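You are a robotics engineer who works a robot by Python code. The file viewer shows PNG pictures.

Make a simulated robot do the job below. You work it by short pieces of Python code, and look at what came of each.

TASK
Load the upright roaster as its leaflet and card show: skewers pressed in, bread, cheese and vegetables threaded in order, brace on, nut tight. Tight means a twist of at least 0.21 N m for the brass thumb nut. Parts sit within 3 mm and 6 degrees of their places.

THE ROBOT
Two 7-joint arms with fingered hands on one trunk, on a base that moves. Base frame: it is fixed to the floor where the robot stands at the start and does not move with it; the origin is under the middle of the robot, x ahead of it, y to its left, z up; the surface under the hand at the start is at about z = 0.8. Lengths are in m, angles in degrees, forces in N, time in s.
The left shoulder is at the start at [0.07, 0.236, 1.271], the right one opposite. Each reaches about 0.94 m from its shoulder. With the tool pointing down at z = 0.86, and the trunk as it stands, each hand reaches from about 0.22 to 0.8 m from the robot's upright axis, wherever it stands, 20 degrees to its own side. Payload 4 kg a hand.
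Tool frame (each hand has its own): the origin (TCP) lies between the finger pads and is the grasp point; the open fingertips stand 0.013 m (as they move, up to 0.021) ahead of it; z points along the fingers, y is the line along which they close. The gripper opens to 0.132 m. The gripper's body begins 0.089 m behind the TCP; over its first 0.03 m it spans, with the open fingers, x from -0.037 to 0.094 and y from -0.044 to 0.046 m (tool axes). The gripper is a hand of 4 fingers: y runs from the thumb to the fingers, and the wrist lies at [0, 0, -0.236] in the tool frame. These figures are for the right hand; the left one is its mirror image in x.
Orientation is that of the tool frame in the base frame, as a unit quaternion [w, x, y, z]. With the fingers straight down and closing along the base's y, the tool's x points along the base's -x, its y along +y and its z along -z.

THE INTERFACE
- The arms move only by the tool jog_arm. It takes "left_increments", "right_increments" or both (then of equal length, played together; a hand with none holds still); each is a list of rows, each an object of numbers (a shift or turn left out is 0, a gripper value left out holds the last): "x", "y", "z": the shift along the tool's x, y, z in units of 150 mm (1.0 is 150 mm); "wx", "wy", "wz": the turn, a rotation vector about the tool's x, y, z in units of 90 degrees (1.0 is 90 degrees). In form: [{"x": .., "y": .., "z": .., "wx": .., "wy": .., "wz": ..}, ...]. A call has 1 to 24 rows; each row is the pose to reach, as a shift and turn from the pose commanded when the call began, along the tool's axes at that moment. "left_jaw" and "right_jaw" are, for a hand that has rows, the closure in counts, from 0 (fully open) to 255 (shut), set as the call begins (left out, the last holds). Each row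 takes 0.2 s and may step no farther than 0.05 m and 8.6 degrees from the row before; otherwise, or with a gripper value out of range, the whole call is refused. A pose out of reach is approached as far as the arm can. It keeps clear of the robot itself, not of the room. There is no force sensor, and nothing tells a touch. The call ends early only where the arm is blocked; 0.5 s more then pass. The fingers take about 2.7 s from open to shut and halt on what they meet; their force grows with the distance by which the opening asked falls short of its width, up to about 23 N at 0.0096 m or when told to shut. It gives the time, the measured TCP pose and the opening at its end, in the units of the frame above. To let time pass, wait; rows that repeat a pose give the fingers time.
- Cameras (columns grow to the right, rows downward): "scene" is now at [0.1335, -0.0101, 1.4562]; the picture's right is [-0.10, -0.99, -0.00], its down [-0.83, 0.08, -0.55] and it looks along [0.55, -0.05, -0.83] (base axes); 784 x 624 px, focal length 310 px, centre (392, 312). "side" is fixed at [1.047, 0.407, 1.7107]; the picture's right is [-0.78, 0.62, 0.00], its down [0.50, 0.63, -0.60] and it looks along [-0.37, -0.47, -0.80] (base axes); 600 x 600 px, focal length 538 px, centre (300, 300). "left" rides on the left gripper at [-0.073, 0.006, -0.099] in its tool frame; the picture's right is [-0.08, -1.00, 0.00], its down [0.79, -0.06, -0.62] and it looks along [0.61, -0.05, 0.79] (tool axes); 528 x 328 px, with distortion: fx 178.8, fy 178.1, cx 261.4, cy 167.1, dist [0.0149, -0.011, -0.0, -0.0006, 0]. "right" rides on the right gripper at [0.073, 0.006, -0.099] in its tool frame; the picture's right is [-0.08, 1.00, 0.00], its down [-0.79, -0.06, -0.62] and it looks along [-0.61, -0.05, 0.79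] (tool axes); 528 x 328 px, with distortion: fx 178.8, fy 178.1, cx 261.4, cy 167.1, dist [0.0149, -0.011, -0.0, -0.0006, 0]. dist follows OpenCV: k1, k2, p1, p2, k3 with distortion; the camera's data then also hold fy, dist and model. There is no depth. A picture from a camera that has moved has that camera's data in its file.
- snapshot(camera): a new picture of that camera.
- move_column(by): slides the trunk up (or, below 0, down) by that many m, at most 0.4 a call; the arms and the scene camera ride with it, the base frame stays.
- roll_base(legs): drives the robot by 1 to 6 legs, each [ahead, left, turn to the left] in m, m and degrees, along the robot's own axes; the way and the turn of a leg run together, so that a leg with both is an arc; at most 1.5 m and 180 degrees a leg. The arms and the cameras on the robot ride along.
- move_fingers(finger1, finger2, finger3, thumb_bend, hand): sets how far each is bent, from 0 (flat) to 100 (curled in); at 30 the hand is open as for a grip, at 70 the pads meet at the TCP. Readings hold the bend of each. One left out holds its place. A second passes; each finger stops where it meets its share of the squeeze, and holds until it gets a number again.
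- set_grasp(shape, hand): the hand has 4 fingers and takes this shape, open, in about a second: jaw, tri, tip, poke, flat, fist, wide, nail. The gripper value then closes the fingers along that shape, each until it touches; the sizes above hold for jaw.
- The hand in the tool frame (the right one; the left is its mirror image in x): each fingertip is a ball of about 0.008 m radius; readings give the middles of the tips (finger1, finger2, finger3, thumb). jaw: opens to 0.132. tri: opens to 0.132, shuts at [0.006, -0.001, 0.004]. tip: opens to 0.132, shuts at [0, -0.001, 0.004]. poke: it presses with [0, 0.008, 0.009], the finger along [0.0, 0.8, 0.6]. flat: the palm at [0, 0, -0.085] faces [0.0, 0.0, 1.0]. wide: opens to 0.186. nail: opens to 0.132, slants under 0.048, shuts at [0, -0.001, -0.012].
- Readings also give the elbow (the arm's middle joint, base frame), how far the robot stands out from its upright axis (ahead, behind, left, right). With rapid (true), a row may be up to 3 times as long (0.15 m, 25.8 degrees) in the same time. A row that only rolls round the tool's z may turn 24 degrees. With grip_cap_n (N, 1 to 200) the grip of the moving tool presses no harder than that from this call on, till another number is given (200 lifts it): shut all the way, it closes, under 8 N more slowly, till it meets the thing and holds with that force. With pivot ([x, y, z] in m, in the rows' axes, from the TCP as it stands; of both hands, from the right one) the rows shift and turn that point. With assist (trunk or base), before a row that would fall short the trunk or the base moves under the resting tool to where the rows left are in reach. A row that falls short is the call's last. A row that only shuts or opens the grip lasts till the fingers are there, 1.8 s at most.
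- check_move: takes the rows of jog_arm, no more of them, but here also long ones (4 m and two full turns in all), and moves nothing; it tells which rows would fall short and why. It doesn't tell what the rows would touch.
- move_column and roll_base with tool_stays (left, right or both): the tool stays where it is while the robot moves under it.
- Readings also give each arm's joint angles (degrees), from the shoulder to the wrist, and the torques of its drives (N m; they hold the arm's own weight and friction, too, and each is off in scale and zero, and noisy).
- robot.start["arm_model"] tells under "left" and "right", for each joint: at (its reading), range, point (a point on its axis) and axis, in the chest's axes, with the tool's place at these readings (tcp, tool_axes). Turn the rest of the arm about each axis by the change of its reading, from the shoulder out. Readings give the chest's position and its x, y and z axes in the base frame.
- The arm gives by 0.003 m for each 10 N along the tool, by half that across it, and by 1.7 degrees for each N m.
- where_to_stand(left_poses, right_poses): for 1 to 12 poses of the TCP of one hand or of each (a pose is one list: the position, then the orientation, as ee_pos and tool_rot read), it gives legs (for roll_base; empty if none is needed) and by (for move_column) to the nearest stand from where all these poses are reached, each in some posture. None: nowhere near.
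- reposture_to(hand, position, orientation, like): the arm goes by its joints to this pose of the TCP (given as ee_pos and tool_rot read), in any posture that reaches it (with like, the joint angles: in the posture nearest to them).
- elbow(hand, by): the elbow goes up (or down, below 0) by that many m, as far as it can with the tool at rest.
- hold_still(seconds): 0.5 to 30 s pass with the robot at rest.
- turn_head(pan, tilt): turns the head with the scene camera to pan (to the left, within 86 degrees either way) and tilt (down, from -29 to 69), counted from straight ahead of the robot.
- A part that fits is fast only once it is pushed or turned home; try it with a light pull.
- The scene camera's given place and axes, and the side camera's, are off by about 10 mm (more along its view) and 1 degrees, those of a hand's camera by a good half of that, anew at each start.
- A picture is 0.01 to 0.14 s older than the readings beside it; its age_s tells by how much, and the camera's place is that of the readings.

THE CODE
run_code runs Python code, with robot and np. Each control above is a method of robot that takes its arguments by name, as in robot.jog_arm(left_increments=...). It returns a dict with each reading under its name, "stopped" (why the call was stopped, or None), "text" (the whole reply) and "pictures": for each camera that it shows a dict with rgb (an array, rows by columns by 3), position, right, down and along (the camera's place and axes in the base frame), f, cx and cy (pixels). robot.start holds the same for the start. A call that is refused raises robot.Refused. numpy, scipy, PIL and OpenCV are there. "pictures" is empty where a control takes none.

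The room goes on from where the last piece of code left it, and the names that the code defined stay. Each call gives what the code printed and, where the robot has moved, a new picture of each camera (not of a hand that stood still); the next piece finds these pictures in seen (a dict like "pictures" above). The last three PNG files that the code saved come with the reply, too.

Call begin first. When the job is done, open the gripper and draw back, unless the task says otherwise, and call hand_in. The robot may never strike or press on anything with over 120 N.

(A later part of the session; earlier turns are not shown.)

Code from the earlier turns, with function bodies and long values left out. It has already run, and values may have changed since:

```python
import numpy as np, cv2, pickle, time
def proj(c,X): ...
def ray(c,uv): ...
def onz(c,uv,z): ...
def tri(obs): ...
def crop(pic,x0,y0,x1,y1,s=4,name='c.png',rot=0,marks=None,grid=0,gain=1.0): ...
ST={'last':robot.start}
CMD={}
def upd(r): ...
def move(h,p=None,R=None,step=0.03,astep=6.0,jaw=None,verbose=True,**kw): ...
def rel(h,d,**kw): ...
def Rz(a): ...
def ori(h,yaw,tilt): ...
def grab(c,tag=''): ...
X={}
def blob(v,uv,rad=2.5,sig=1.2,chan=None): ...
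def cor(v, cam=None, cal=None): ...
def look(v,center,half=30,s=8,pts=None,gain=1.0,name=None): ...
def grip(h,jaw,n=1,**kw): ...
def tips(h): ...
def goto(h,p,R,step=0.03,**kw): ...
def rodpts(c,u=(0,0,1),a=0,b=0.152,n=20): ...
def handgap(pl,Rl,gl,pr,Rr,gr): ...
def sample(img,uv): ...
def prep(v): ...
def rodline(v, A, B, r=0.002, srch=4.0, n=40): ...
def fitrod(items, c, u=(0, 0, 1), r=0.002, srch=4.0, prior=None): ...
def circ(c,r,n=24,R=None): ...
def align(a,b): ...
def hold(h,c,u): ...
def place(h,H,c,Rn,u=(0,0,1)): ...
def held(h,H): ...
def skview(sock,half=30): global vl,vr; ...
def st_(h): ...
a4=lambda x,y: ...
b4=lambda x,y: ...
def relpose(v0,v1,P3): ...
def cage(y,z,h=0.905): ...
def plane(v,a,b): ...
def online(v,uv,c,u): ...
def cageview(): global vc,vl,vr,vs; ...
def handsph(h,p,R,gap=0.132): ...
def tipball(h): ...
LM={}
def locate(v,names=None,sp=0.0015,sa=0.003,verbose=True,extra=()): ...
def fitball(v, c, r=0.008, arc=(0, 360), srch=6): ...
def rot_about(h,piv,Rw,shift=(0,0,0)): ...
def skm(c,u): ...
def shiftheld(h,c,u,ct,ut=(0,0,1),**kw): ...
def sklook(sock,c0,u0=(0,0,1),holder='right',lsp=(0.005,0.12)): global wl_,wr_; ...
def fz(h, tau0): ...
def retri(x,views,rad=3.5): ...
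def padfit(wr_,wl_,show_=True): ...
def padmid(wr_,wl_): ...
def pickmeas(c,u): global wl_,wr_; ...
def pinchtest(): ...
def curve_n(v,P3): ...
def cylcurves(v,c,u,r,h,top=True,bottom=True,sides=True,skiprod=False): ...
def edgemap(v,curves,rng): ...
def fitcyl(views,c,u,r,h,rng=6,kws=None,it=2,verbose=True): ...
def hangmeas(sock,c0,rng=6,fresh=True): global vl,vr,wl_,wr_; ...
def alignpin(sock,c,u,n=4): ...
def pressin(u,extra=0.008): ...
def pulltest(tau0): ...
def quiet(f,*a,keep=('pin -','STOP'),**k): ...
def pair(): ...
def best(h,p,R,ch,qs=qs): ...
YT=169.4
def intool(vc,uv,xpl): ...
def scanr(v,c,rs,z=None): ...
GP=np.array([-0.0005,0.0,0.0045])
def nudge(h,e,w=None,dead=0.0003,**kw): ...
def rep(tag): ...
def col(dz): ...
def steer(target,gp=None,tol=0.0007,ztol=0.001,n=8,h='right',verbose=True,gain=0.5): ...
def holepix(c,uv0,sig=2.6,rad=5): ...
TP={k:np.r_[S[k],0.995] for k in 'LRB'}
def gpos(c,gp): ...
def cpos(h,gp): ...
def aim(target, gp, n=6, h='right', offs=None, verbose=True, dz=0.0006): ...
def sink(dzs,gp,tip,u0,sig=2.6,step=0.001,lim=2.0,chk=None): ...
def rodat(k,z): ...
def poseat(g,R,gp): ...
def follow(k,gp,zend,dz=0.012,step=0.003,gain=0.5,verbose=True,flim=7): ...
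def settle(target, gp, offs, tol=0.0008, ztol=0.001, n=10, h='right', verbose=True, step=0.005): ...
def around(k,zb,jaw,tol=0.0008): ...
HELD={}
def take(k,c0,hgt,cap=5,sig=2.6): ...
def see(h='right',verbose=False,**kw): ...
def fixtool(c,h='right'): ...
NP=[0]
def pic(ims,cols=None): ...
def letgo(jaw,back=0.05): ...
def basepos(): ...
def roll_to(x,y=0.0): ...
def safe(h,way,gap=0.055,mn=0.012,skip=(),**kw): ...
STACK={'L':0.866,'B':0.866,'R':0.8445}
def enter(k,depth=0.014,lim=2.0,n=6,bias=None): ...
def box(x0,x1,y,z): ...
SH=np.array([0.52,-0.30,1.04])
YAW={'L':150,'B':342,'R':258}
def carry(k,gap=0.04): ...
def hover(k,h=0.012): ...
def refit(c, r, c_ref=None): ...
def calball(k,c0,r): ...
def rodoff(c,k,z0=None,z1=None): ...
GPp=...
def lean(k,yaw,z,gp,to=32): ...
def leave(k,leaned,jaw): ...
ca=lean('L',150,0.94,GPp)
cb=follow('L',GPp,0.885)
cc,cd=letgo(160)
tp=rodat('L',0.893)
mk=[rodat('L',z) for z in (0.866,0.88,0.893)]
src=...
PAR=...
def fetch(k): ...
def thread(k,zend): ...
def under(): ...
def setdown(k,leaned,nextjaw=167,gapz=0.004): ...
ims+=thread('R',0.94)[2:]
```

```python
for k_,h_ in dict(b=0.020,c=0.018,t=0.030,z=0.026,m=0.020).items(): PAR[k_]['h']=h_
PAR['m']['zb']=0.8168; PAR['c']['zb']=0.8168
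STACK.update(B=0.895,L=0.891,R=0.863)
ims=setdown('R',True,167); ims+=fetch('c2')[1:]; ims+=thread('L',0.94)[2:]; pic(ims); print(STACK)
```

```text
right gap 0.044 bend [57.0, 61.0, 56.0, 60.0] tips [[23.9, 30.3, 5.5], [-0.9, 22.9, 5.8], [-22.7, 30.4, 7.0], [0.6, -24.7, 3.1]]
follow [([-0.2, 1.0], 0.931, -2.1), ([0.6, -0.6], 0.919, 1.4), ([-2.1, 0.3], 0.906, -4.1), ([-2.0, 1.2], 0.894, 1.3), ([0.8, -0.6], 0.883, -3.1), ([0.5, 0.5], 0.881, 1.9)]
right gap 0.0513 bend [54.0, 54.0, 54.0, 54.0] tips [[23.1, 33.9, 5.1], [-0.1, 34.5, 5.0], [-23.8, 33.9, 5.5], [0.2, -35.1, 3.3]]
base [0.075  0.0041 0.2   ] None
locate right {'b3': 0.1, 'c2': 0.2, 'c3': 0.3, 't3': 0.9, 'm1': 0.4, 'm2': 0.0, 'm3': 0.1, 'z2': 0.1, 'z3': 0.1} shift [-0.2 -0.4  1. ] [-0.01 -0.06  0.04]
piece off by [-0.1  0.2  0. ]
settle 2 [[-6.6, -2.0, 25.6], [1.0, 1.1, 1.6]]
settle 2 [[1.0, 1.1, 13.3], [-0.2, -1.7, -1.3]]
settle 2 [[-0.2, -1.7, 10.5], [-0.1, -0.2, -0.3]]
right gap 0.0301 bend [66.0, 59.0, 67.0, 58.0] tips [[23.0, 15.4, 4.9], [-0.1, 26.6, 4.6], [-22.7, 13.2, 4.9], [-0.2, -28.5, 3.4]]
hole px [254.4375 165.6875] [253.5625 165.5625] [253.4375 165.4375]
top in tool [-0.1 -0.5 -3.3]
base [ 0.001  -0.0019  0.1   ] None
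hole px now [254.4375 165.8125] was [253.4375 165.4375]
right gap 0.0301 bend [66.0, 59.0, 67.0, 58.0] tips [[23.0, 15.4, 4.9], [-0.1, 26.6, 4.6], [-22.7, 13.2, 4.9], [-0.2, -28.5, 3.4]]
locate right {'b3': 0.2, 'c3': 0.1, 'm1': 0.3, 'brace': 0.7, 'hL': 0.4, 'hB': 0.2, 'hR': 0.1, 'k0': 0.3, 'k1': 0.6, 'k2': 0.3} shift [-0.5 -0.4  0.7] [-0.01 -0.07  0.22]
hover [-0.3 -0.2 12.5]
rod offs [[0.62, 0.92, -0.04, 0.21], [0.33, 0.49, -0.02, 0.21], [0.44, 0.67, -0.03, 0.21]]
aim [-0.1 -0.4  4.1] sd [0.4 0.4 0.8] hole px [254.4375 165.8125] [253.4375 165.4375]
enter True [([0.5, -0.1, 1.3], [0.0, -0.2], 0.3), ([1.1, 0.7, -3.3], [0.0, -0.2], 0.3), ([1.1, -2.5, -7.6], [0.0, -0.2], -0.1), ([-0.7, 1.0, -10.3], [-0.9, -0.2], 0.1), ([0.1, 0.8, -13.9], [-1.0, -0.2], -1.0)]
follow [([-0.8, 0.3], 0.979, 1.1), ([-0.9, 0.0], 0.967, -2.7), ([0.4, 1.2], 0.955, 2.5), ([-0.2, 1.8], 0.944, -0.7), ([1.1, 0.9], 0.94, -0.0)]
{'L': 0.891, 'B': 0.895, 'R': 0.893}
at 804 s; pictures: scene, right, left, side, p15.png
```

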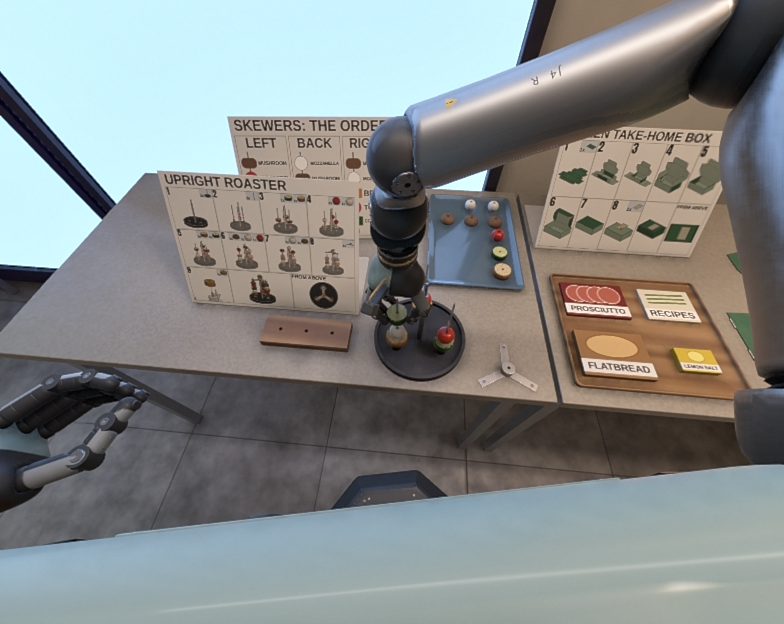

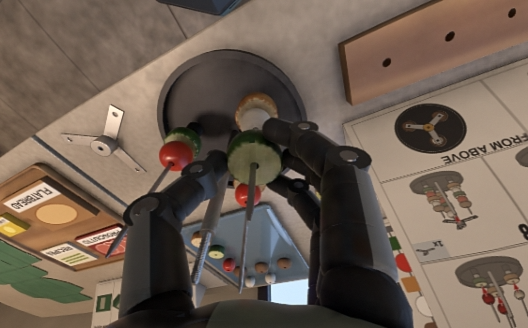

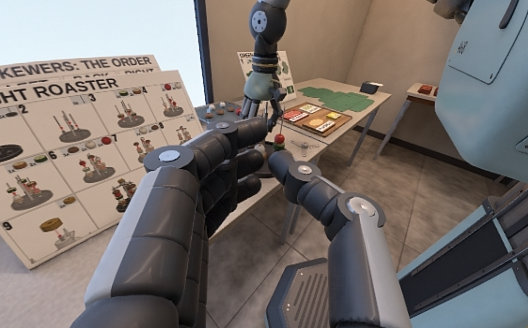

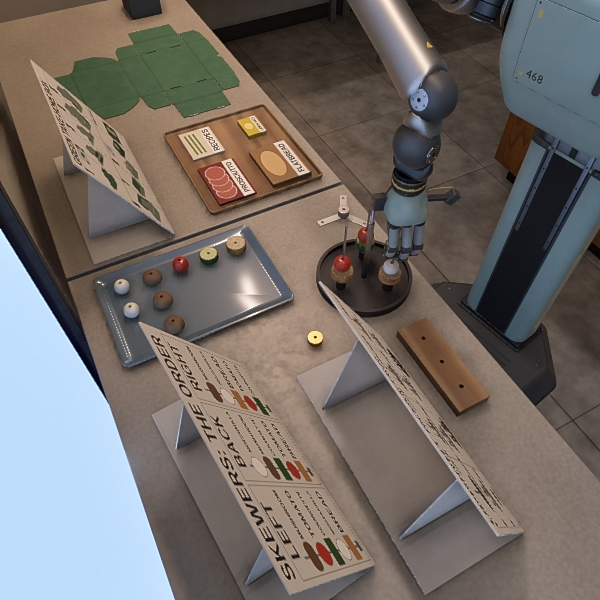

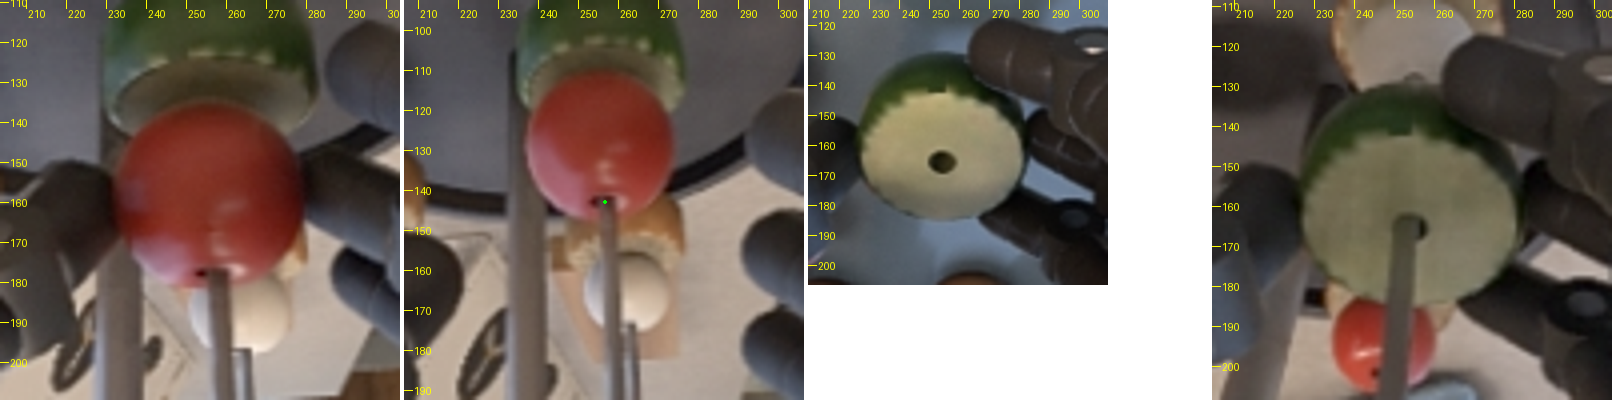

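```python
ims=setdown('L',True,167); ims+=fetch('c3')[1:]; ims+=thread('B',0.94)[2:]; pic(ims); print(STACK,ST['last']['chest position'])
```

```text
right gap 0.0499 bend [55.0, 59.0, 53.0, 59.0] tips [[22.5, 32.9, 5.9], [-0.4, 27.6, 5.0], [-22.7, 36.5, 6.2], [0.0, -27.9, 4.4]]
follow [([-0.6, 1.4], 0.93, 4.5), ([-0.6, -1.5], 0.917, -2.6), ([0.8, -0.7], 0.905, -1.1)]
right gap 0.052 bend [54.0, 54.0, 54.0, 54.0] tips [[23.0, 34.7, 6.0], [-0.6, 33.7, 5.3], [-23.8, 34.5, 5.0], [0.7, -36.5, 3.2]]
base [ 0.0686  0.0042 -0.2   ] None
locate right {'b3': 0.3, 'c3': 0.6, 't3': 0.3, 'm2': 0.3, 'm3': 0.2, 'z2': 0.3, 'z3': 0.1} shift [-0.4 -1.4 -1.4] [ 0.02 -0.12  0.07]
piece off by [ 0.3 -0.5  0. ]
settle 2 [[-2.8, -5.9, 23.3], [0.6, 0.9, 1.9]]
settle 2 [[0.7, 1.0, 13.6], [-0.4, 0.3, -0.0]]
settle 2 [[-0.3, 0.3, 11.7], [-0.3, -0.4, 0.1]]
right gap 0.0301 bend [67.0, 60.0, 66.0, 58.0] tips [[22.4, 13.3, 5.9], [0.0, 25.4, 4.5], [-23.5, 14.3, 4.9], [0.2, -29.4, 3.3]]
hole px [254.5625 165.5625] [253.1875 165.5625] [252.5625 165.6875]
top in tool [-0.5 -1.1 -2.9]
base [-0.0009 -0.0023 -0.2   ] None
hole px now [253.4375 165.6875] was [252.5625 165.6875]
right gap 0.0297 bend [67.0, 60.0, 66.0, 58.0] tips [[22.4, 13.3, 5.9], [0.0, 25.4, 4.5], [-23.5, 14.3, 4.9], [0.2, -29.4, 3.3]]
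locate right {'nut': 1.0, 'brace': 0.2, 'hB': 0.2, 'hR': 0.8, 'k0': 0.1, 'k1': 0.8, 'k2': 0.1} shift [ 0.3 -0.4 -0.3] [-0.12 -0.09  0.02]
hover [-0.1  0.5 10.7]
rod offs [[0.01, 0.03, 0.0, 0.29], [0.08, 0.16, 0.0, 0.28], [0.01, 0.03, 0.0, 0.25]]
aim [0.1 0.2 5.6] sd [0.6 0.5 0.3] hole px [253.4375 165.6875] [252.5625 165.6875]
enter True [([0.2, -0.6, 1.1], [0.0, 0.0], 0.6), ([-0.3, -0.4, -3.3], [-0.1, 0.0], -0.5), ([-0.1, 0.1, -6.7], [-0.1, 0.0], 0.1), ([0.2, -0.9, -10.0], [-0.9, 0.0], 0.2), ([0.6, -0.2, -13.2], [-0.6, 0.0], -0.6)]
follow [([-0.9, 0.6], 0.98, 0.5), ([-1.0, 0.3], 0.969, -1.4), ([-0.3, 1.4], 0.957, -0.1), ([0.5, -0.6], 0.946, 1.6), ([0.5, 0.3], 0.938, -3.0)]
{'L': 0.909, 'B': 0.895, 'R': 0.893} [0.0032, -0.0025, 1.2507]
at 867 s; pictures: scene, right, left, side, p16.png
```

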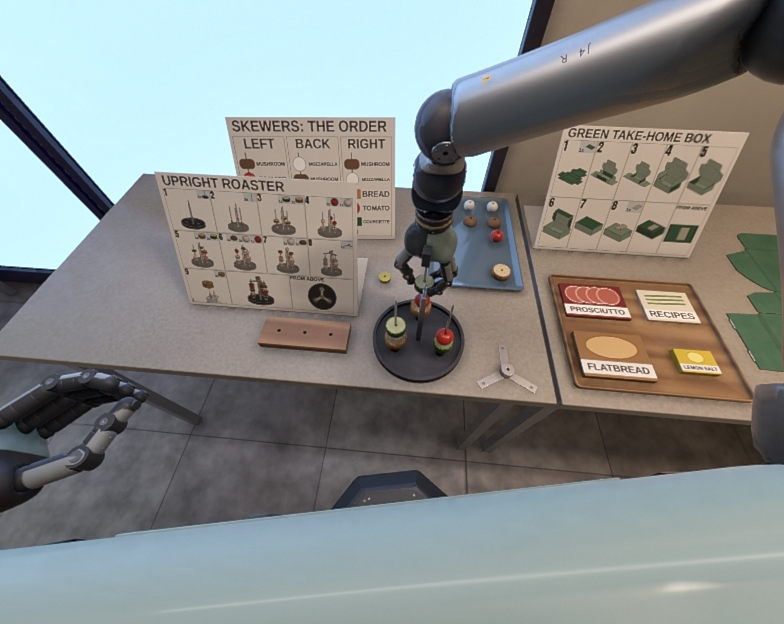

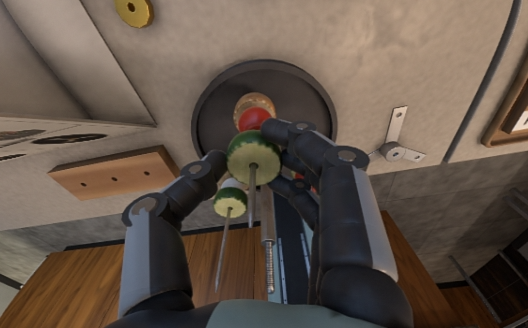

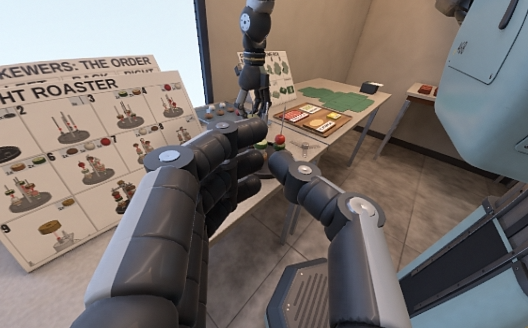

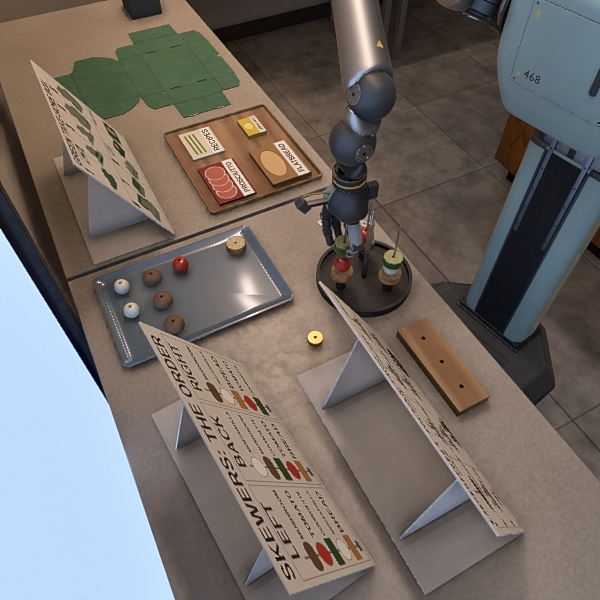

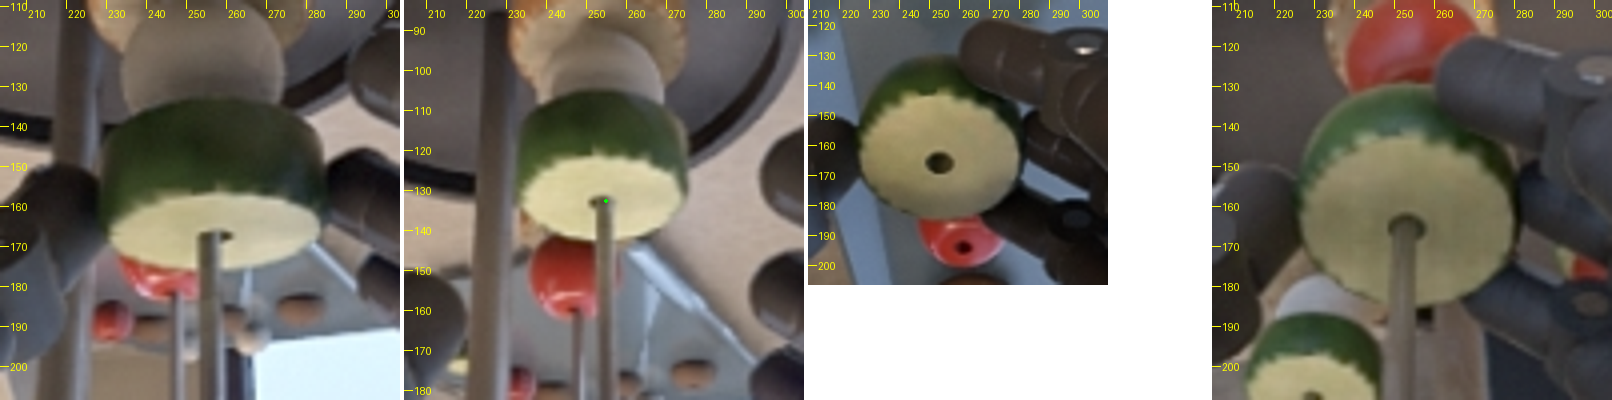

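```python
ims=setdown('B',True,161)[1:]; ims+=fetch('b3')[1:]; carry('R'); ims+=hover('R',0.009); pic(ims)
def sidecheck(k):
    c=see(); out=[]
    for cam in ('side','scene'):
        v=locate(cor(grab(cam)),verbose=False); top=gpos(c,HELD['top']); u,s=blob(v,proj(v,top),2.5,1.2)
        if u is not None and s>0.07: out.append((cam,((onz(v,u,top[2])-top)*1e3).round(1)[:2].tolist(),round(s,2)))
    print('top hole seen minus believed',out,'rod',(rodoff(c,k)[0]*1e3).round(1))
sidecheck('R')
```

```text
right gap 0.0535 bend [53.0, 59.0, 53.0, 58.0] tips [[22.9, 36.5, 5.4], [-0.2, 25.5, 6.0], [-22.6, 35.3, 5.7], [0.1, -29.1, 3.7]]
follow [([-1.6, 1.4], 0.928, 1.4), ([-0.7, 1.3], 0.915, 0.4), ([1.7, -2.6], 0.911, 0.6)]
right gap 0.0524 bend [54.0, 54.0, 54.0, 54.0] tips [[23.8, 34.3, 4.8], [1.0, 33.6, 5.0], [-22.9, 34.9, 5.3], [-0.2, -35.3, 3.6]]
locate right {'b3': 0.1, 't3': 0.3, 'm2': 0.1, 'm3': 0.2} shift [-0.5 -0.8 -0.2] [-0.02 -0.02 -0.1 ]
piece off by [ 0.1 -0.1  0. ]
settle 3 [[-3.1, 0.3, 19.6], [-1.7, -1.2, 0.5], [-0.0, -0.2, 1.3]]
settle 2 [[-0.0, -0.2, 13.5], [0.7, -0.8, 0.7]]
settle 3 [[0.5, -0.8, 13.0], [-0.1, -0.8, 1.0], [-0.6, -0.6, 0.3]]
right gap 0.0333 bend [71.0, 58.0, 62.0, 57.0] tips [[23.0, 5.9, 3.6], [0.7, 28.5, 5.8], [-23.1, 21.8, 5.2], [-0.3, -30.9, 3.3]]
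hole px [255.3125 166.4375] [252.4375 170.4375] [252.9375 171.4375]
top in tool [-5.2 -1.4 -3.7]
Traceback (most recent call last):
  File "code124", line 1, in <module>
    ims=setdown('B',True,161)[1:]; ims+=fetch('b3')[1:]; carry('R'); ims+=hover('R',0.009); pic(ims)
                                        ~~~~~^^^^^^
AssertionError
at 901 s; pictures: scene, right, left, side
```

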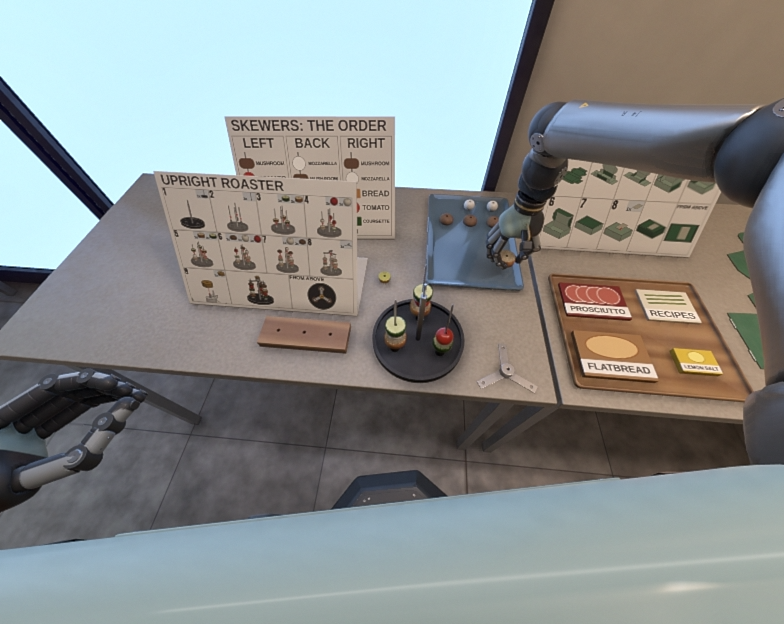

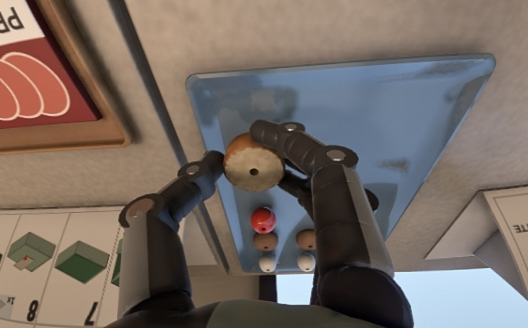

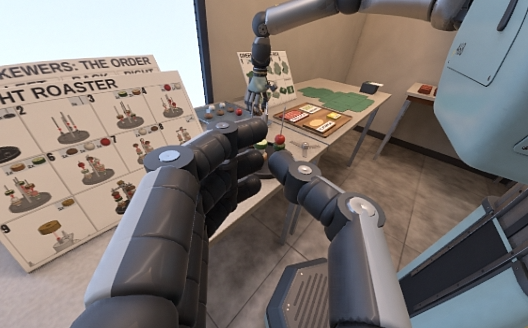

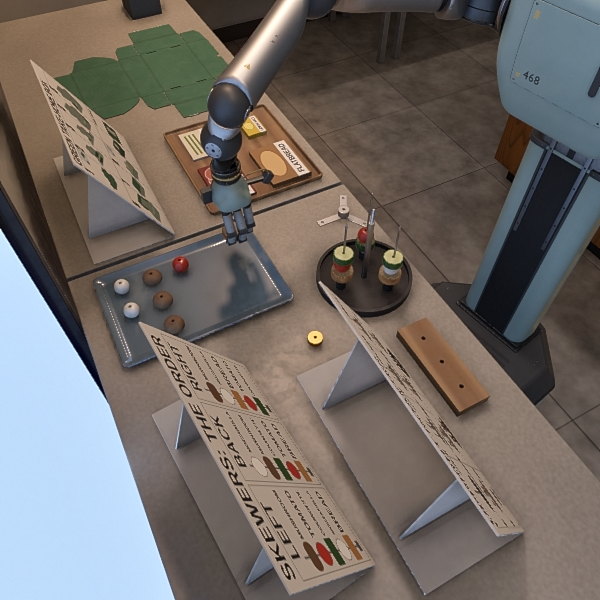

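```python
tg=np.r_[(X['b2'][:2]+X['c2'][:2])/2*0.5+X['b2'][:2]*0.5,0.826]
c=see(); rel('right',np.r_[(tg-gpos(c,HELD['top']))[:2],0],step=0.015,verbose=False)
offs=[]; c,e=settle(tg+[0,0,0.008],HELD['top'],offs,tol=0.003,ztol=0.002,n=4,step=0.008)
c,e=settle(tg+[0,0,0.0005],HELD['top'],offs,tol=0.003,ztol=0.0012,n=4,step=0.002)
grip('right',155,grip_cap_n=5); grip('right',155); tips('right')
rel('right',[0,0,0.05],step=0.01,verbose=False)
c=see(verbose=True); u,s=blob(c,proj(c,tg),5,1.9); vd=locate(cor(grab('side')),verbose=False); u2,s2=blob(vd,proj(vd,tg),3,1.2)
print(onz(c,u,0.826),tri([(c,u),(vd,u2)]))
X['b3']=onz(c,u,0.826); LM['b3']=X['b3']
ims=fetch('b3')[1:]; carry('R'); ims+=hover('R',0.009); pic(ims)
def sidecheck(k):
    c=see(); out=[]
    for cam in ('side','scene'):
        v=locate(cor(grab(cam)),verbose=False); top=gpos(c,HELD['top']); u,s=blob(v,proj(v,top),2.5,1.2)
        if u is not None and s>0.07: out.append((cam,((onz(v,u,top[2])-top)*1e3).round(1)[:2].tolist(),round(s,2)))
    print('top hole seen minus believed',out,'rod',(rodoff(c,k)[0]*1e3).round(1))
sidecheck('R')
```

```text
settle 2 [[0.7, 0.5, 40.0], [0.8, -2.3, -1.6]]
settle 2 [[0.8, -2.3, 5.9], [1.2, 2.0, -0.6]]
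right gap 0.0522 bend [55.0, 54.0, 54.0, 54.0] tips [[24.1, 33.6, 5.5], [-0.3, 34.3, 4.8], [-23.3, 33.6, 5.7], [0.1, -35.4, 3.8]]
locate right {'t3': 0.2, 'm1': 0.2, 'm2': 0.1, 'm3': 0.1, 'z2': 0.2} shift [-0.6 -1.   0. ] [-0.03 -0.06 -0.03]
Traceback (most recent call last):
  File "code125", line 8, in <module>
    print(onz(c,u,0.826),tri([(c,u),(vd,u2)]))
                         ~~~^^^^^^^^^^^^^^^^^
TypeError: 'NoneType' object is not subscriptable
at 908 s; pictures: scene, right, left, side
```

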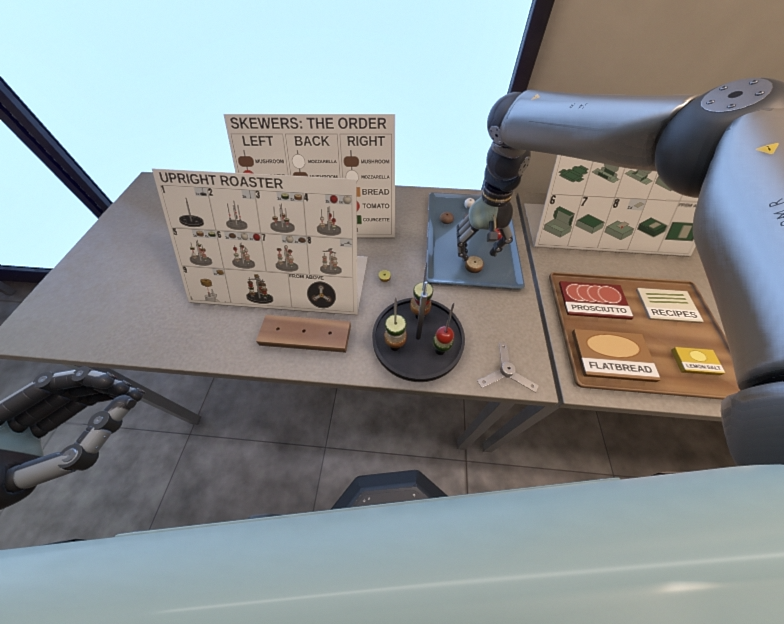

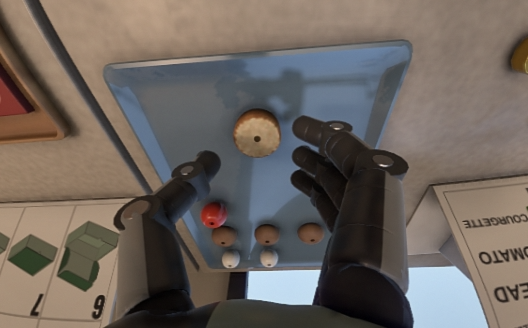

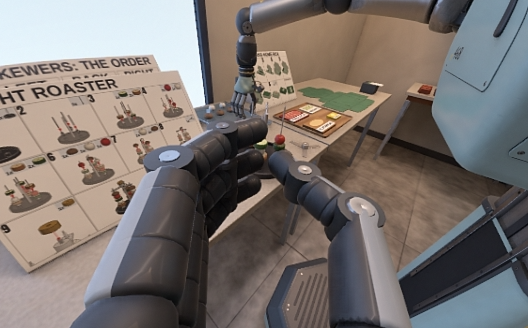

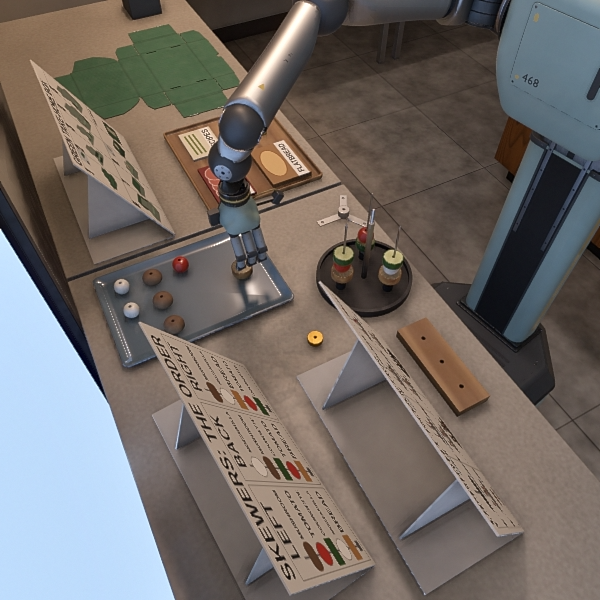

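```python
vs=locate(cor(grab('scene')),verbose=False); u2,s2=blob(vs,proj(vs,tg),3,1.1)
print(onz(c,u,0.826),None if u2 is None else tri([(c,u),(vs,u2)]),ST['last']['chest position'])
X['b3']=onz(c,u,0.826); LM['b3']=X['b3']
col(1.27-ST['last']['chest position'][2])
ims=fetch('b3')[1:]; carry('R'); ims+=hover('R',0.009); pic(ims)
def sidecheck(k):
    c=see(); out=[]
    for cam in ('side','scene'):
        v=locate(cor(grab(cam)),verbose=False); top=gpos(c,HELD['top']); u,s=blob(v,proj(v,top),2.5,1.2)
        if u is not None and s>0.07: out.append((cam,((onz(v,u,top[2])-top)*1e3).round(1)[:2].tolist(),round(s,2)))
    print('top hole seen minus believed',out,'rod',(rodoff(c,k)[0]*1e3).round(1))
sidecheck('R')
```

```text
[ 0.666  -0.2785  0.826 ] (array([ 0.6643, -0.2776,  0.8296]), [[0.2, 0.1], [0.1, 0.0]]) [0.0039, -0.0044, 1.2449]
locate right {'t3': 0.2, 'm1': 0.2, 'm2': 0.1, 'm3': 0.2, 'b3': 0.1} shift [-1.5 -0.7  0.6] [-0.07 -0.03 -0.14]
piece off by [ 0.1 -0.1  0. ]
settle 3 [[-6.7, -1.5, 24.2], [2.0, 2.1, -2.8], [0.4, 0.3, -1.1]]
settle 2 [[0.4, 0.3, 10.9], [-0.9, -0.3, 1.0]]
settle 2 [[-0.9, -0.3, 13.0], [0.1, 0.4, 0.0]]
right gap 0.0339 bend [64.0, 58.0, 66.0, 57.0] tips [[23.1, 18.1, 5.1], [0.3, 28.8, 4.5], [-22.4, 14.5, 5.3], [-0.5, -31.1, 3.0]]
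hole px [253.5625 165.9375] [252.4375 163.5625] [252.5625 163.5625]
top in tool [ 1.7 -0.9 -3.4]
base [ 0.0025 -0.0026 -0.2   ] None
hole px now [253.6875 163.8125] was [252.5625 163.5625]
right gap 0.0339 bend [64.0, 58.0, 66.0, 57.0] tips [[23.1, 18.1, 5.1], [0.3, 28.8, 4.5], [-22.4, 14.5, 5.3], [-0.5, -31.1, 3.0]]
locate right {'nut': 0.1, 'k0': 0.2, 'k2': 0.1} shift [-0.3 -0.7  0.6] [-0.01 -0.01  0.02]
hover [-0.3 -0.5  9.8]
top hole seen minus believed [('side', [1.3, -0.5], 0.23), ('scene', [1.4, 0.4], 0.14)] rod [-1.1  0.4 -0. ]
at 929 s; pictures: scene, right, left, side, p17.png
```

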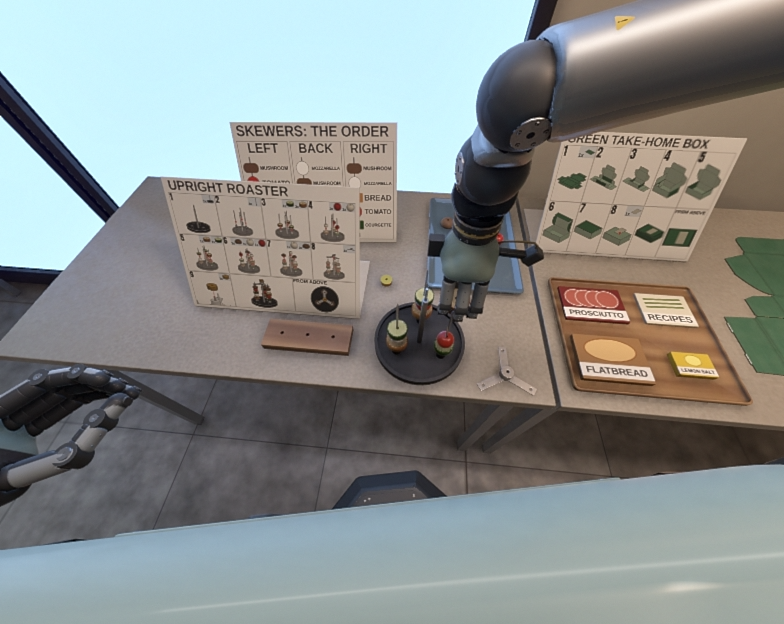

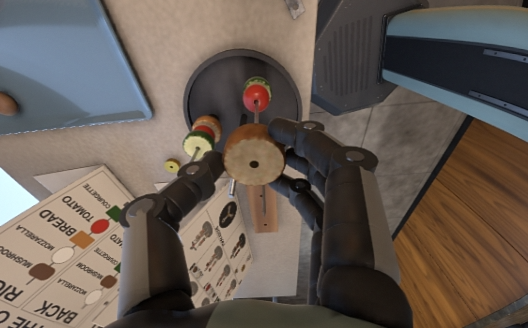

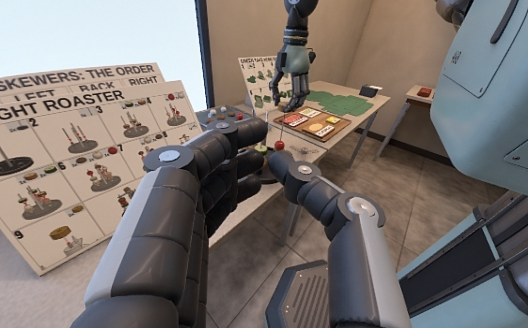

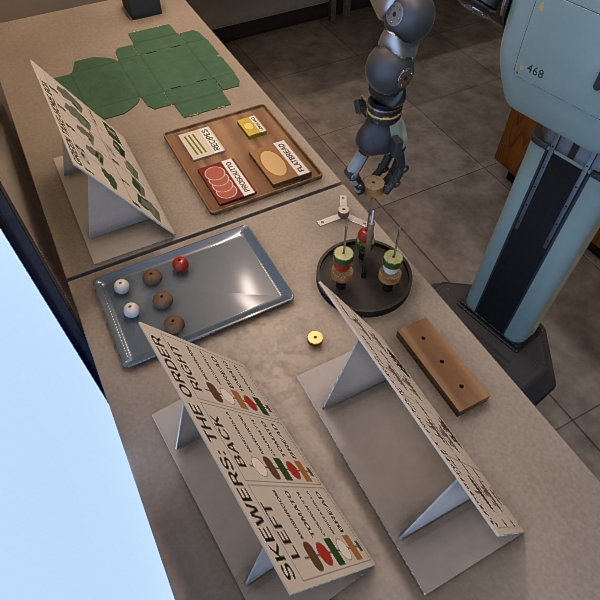

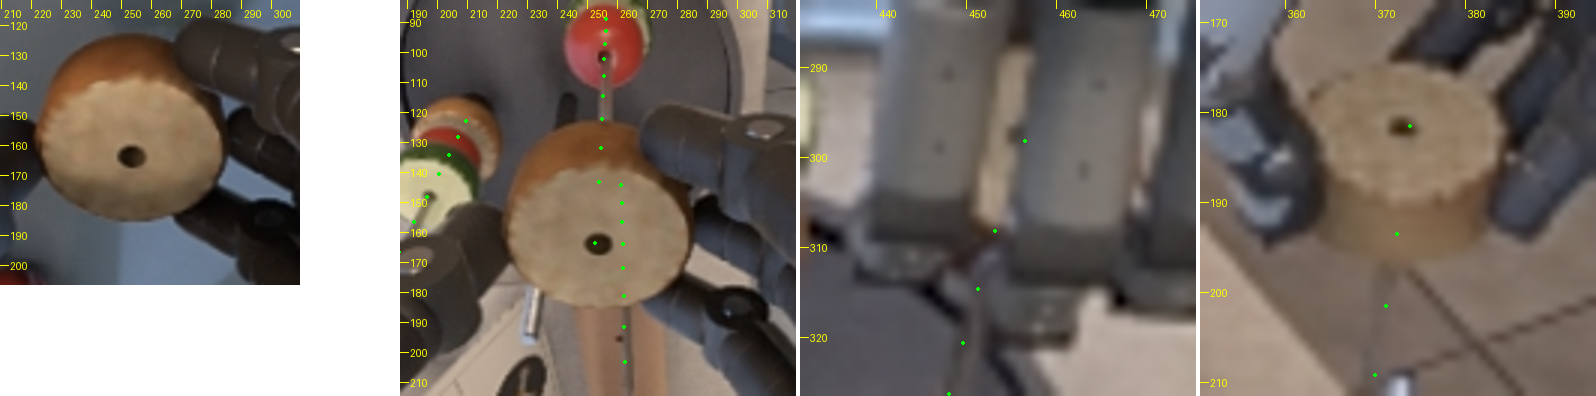

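```python
src='''
def redisc(c):
    uh,_=blob(c,HELD['px'],5,HELD['sig']); o=c['tR'].T@(c['position']-c['tp']); d=c['tR'].T@ray(c,uh)
    top=o+d*(HELD['top'][2]-o[2])/d[2]; HELD.update(bot=HELD['bot']+top-HELD['top'],top=top,px=uh)
def insert(k,zend,ims=()):
    P=PAR[HELD['k'][0]]
    if P['r']: refit(see(),P['r'])
    else: redisc(see())
    c,ok=enter(k)
    if not ok: pic(list(ims)+[look(c,gpos(c,GP),50,4,gain=1.3)]); raise RuntimeError('did not enter')
    HELD['gp']=np.r_[HELD.get('cen',HELD['top'])[:2],0.0045]; cb=follow(k,HELD['gp'],zend)
    return [look(cb,gpos(cb,GP),50,4,gain=1.3)]
def thread(k,zend):
    carry(k); ims=hover(k); sidecheck(k); return ims[:2]+insert(k,zend,ims)
'''
open('lib10.py','a').write(src); exec(src)
pic(insert('R',0.94))
```

```text
rod offs [[-0.88, 0.31, 0.01, 0.17], [-1.08, 0.38, 0.01, 0.18], [-1.08, 0.38, 0.01, 0.18]]
aim [ 0.  -0.1  4.2] sd [0.4 0.7 0.6] hole px [254.1875 163.8125] [254.0625 163.8125]
enter True [([-0.4, 0.3, 1.5], [-0.2, 0.0], -1.6), ([1.5, 0.5, -2.7], [-0.2, 0.0], -2.2), ([0.3, 0.5, -6.9], [0.0, 0.0], -3.3), ([0.4, 0.8, -10.2], [-0.4, 0.0], -1.3), ([0.4, 0.9, -13.2], [-0.4, 0.0], -2.1)]
follow [([-2.5, -0.6], 0.982, -0.5), ([-0.4, -0.6], 0.969, -1.4), ([1.3, 0.5], 0.958, 0.7), ([0.8, 0.1], 0.945, -2.5), ([-0.5, -0.3], 0.94, 0.0)]
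at 945 s; pictures: scene, right, side, p18.png
```

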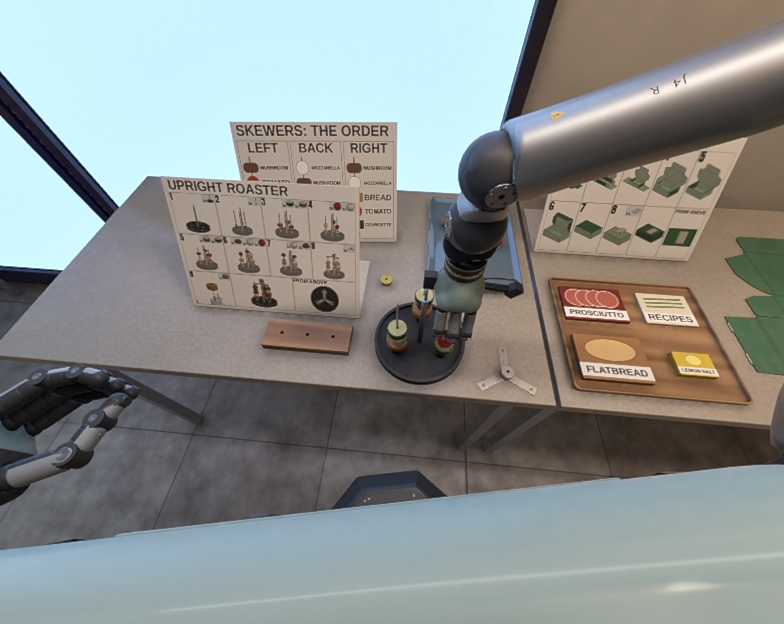

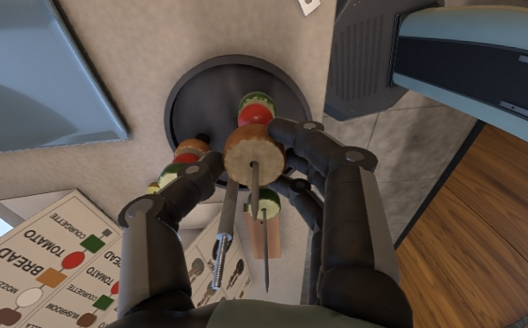

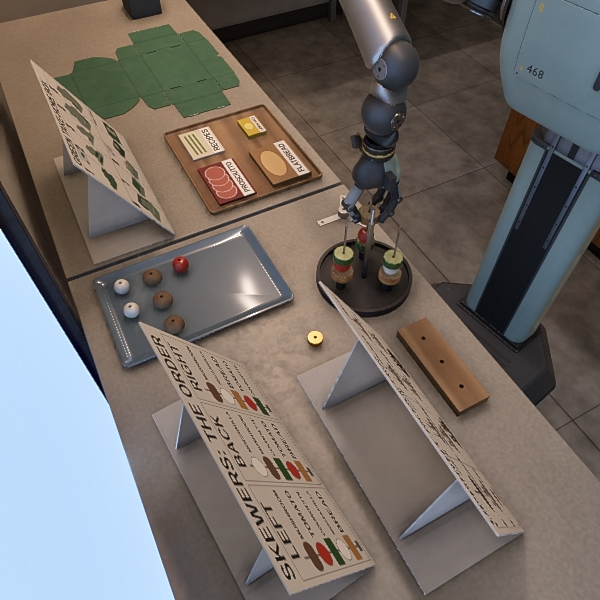

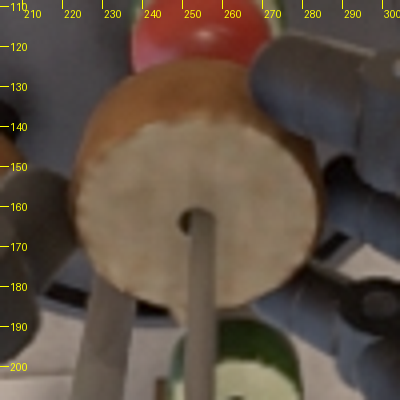

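```python
HELD['gp'][0]=0.0012
ims=setdown('R',True,171)[1:]; ims+=fetch('t3')[1:]; ims+=thread('L',0.945)[2:]; pic(ims); print(STACK)
```

```text
right gap 0.0518 bend [55.0, 57.0, 55.0, 57.0] tips [[23.2, 32.2, 6.2], [0.5, 28.7, 6.3], [-22.9, 32.7, 5.2], [0.3, -30.7, 3.0]]
follow [([-1.0, -0.4], 0.929, 0.2), ([-0.4, 1.6], 0.916, -3.9), ([-2.5, 0.1], 0.908, -2.5)]
right gap 0.0565 bend [52.0, 53.0, 52.0, 53.0] tips [[23.5, 37.0, 6.2], [0.3, 35.9, 6.0], [-22.6, 37.1, 5.6], [-0.1, -37.2, 3.4]]
base [0.1353 0.0039 0.3   ] None
locate right {'t3': 0.0, 'm3': 0.4, 'z2': 0.3, 'z3': 0.1} shift [-0.1 -1.   0.1] [-0.06  0.07  0.08]
piece off by [-0. -0.  0.]
settle 3 [[-6.2, -0.9, 14.5], [3.3, -1.4, -2.4], [0.4, 0.5, 2.1]]
settle 2 [[0.5, 0.5, 17.8], [-0.8, -0.3, -0.7]]
settle 2 [[-0.8, -0.3, 15.0], [0.2, 0.6, 0.1]]
right gap 0.0221 bend [69.0, 61.0, 72.0, 60.0] tips [[22.8, 9.6, 5.0], [0.9, 22.4, 5.0], [-23.2, 2.8, 5.1], [0.7, -26.2, 4.0]]
hole px [252.6875 172.6875] [253.3125 170.4375] [252.5625 170.5625]
top in tool [  1.4  -0.6 -10.8]
top above centre 0.0136 centre in tool [-0.6 -0.7  2.7]
ball centre [1.7 0.4 2.7] axis lean deg [-1.3 -4.4] bottom [ 2.   1.6 17.7] score 0.36
base [ 0.0012 -0.0014  0.    ] None
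hole px now [253.6875 171.1875] was [252.5625 170.5625]
right gap 0.022 bend [69.0, 61.0, 72.0, 60.0] tips [[22.8, 9.6, 5.0], [0.9, 22.4, 5.0], [-23.2, 2.8, 5.1], [0.7, -26.2, 4.0]]
locate right {'m1': 0.5, 'brace': 0.2, 'hL': 0.5, 'hB': 0.1, 'k0': 0.1, 'k1': 0.1, 'k2': 0.1} shift [-0.8 -1.5 -0.8] [-0.06 -0.02  0.14]
hover [-1.8 -0.4  9.2]
top hole seen minus believed [('scene', [0.7, -0.4], 0.27)] rod [-0.2 -0.2  0. ]
ball centre [1.3 0.5 2.7] axis lean deg [-2.2 -1.9] bottom [ 1.9  1.1 17.7] score 0.42
rod offs [[0.13, 0.16, 0.0, 0.32], [0.02, 0.02, 0.0, 0.34], [0.06, 0.07, 0.0, 0.34]]
aim [1.  0.3 5.5] sd [0.5 0.3 0.3] hole px [253.6875 171.1875] [253.6875 171.1875]
enter True [([0.9, -0.5, 0.9], [0.5, -0.5], -0.6), ([0.5, 0.4, -2.6], [0.6, -0.5], -0.7), ([0.9, 0.5, -6.1], [0.6, -0.5], -0.4), ([-0.6, -0.9, -9.6], [0.8, -0.4], 0.4), ([-1.4, -0.5, -13.3], [0.8, -0.5], 0.7)]
follow [([0.3, -0.3], 0.983, -1.9), ([0.9, -3.9], 0.971, 1.1), ([-0.6, 1.5], 0.96, -2.1), ([-0.0, 1.1], 0.948, 1.3), ([-0.9, 0.6], 0.945, -0.3)]
{'L': 0.909, 'B': 0.913, 'R': 0.913}
at 1006 s; pictures: scene, right, left, side, p19.png
```

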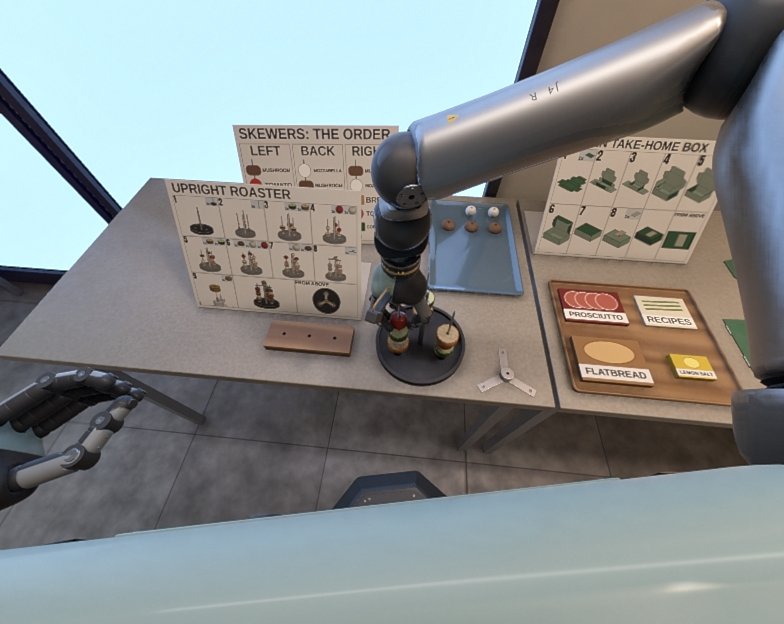

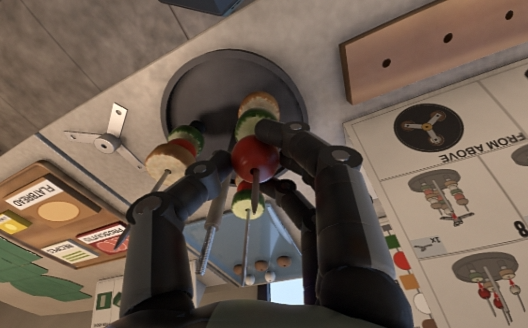

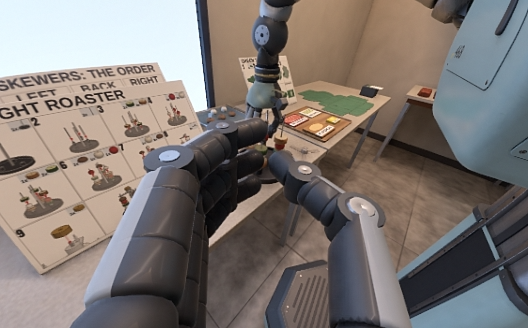

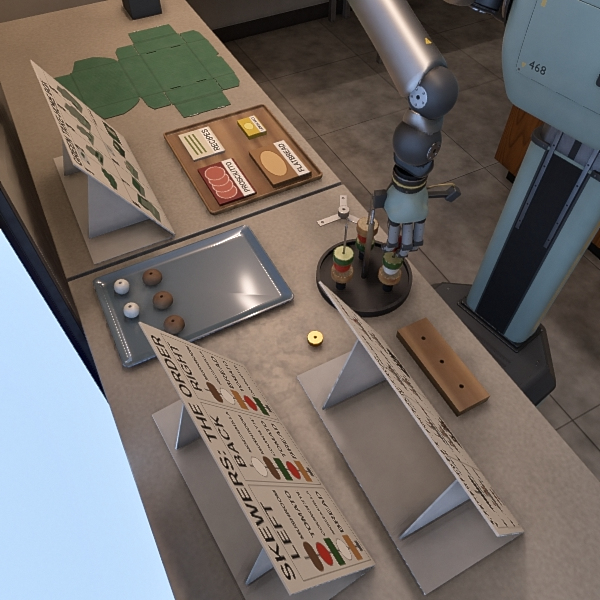

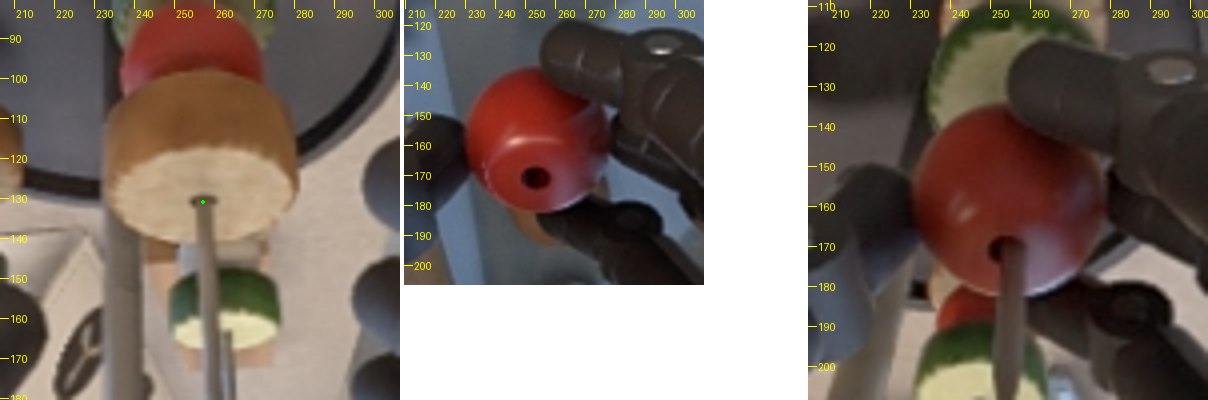

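```python
PAR['m']['jaw']=164
ims=setdown('L',False,164); ims+=fetch('m1'); pic(ims); print(STACK)
```

```text
follow [([-1.1, -0.3], 0.932, 0.0), ([-0.7, 0.1], 0.927, -2.6)]
right gap 0.0528 bend [55.0, 54.0, 54.0, 54.0] tips [[23.6, 33.0, 4.8], [0.7, 34.1, 5.0], [-22.5, 34.1, 5.6], [-0.3, -35.9, 4.3]]
base [ 0.1944 -0.0049  0.3   ] None
locate right {'m1': 0.1, 'm2': 0.2, 'm3': 0.2} shift [-1.2 -1.1  0.4] [-0.03  0.03 -0.17]
piece off by [-0.1  0.1  0. ]
settle 2 [[-7.5, 4.1, 24.1], [-0.8, -1.0, -0.4]]
settle 2 [[-0.8, -1.0, 12.4], [-0.1, -0.5, 1.1]]
settle 4 [[1.2, 0.6, -0.2], [0.9, 0.8, 0.0], [0.6, 0.1, -0.3]]
right gap 0.0285 bend [67.0, 60.0, 68.0, 58.0] tips [[23.2, 12.7, 5.6], [-0.1, 24.7, 5.1], [-23.1, 11.3, 5.1], [-0.5, -30.2, 4.0]]
hole px [253.4375 166.5625] [250.4375 165.4375] [250.4375 165.0625]
top in tool [ 1.9 -2.3 -5.2]
{'L': 0.9390000000000001, 'B': 0.913, 'R': 0.913}
at 1029 s; pictures: scene, right, left, side, p20.png
```

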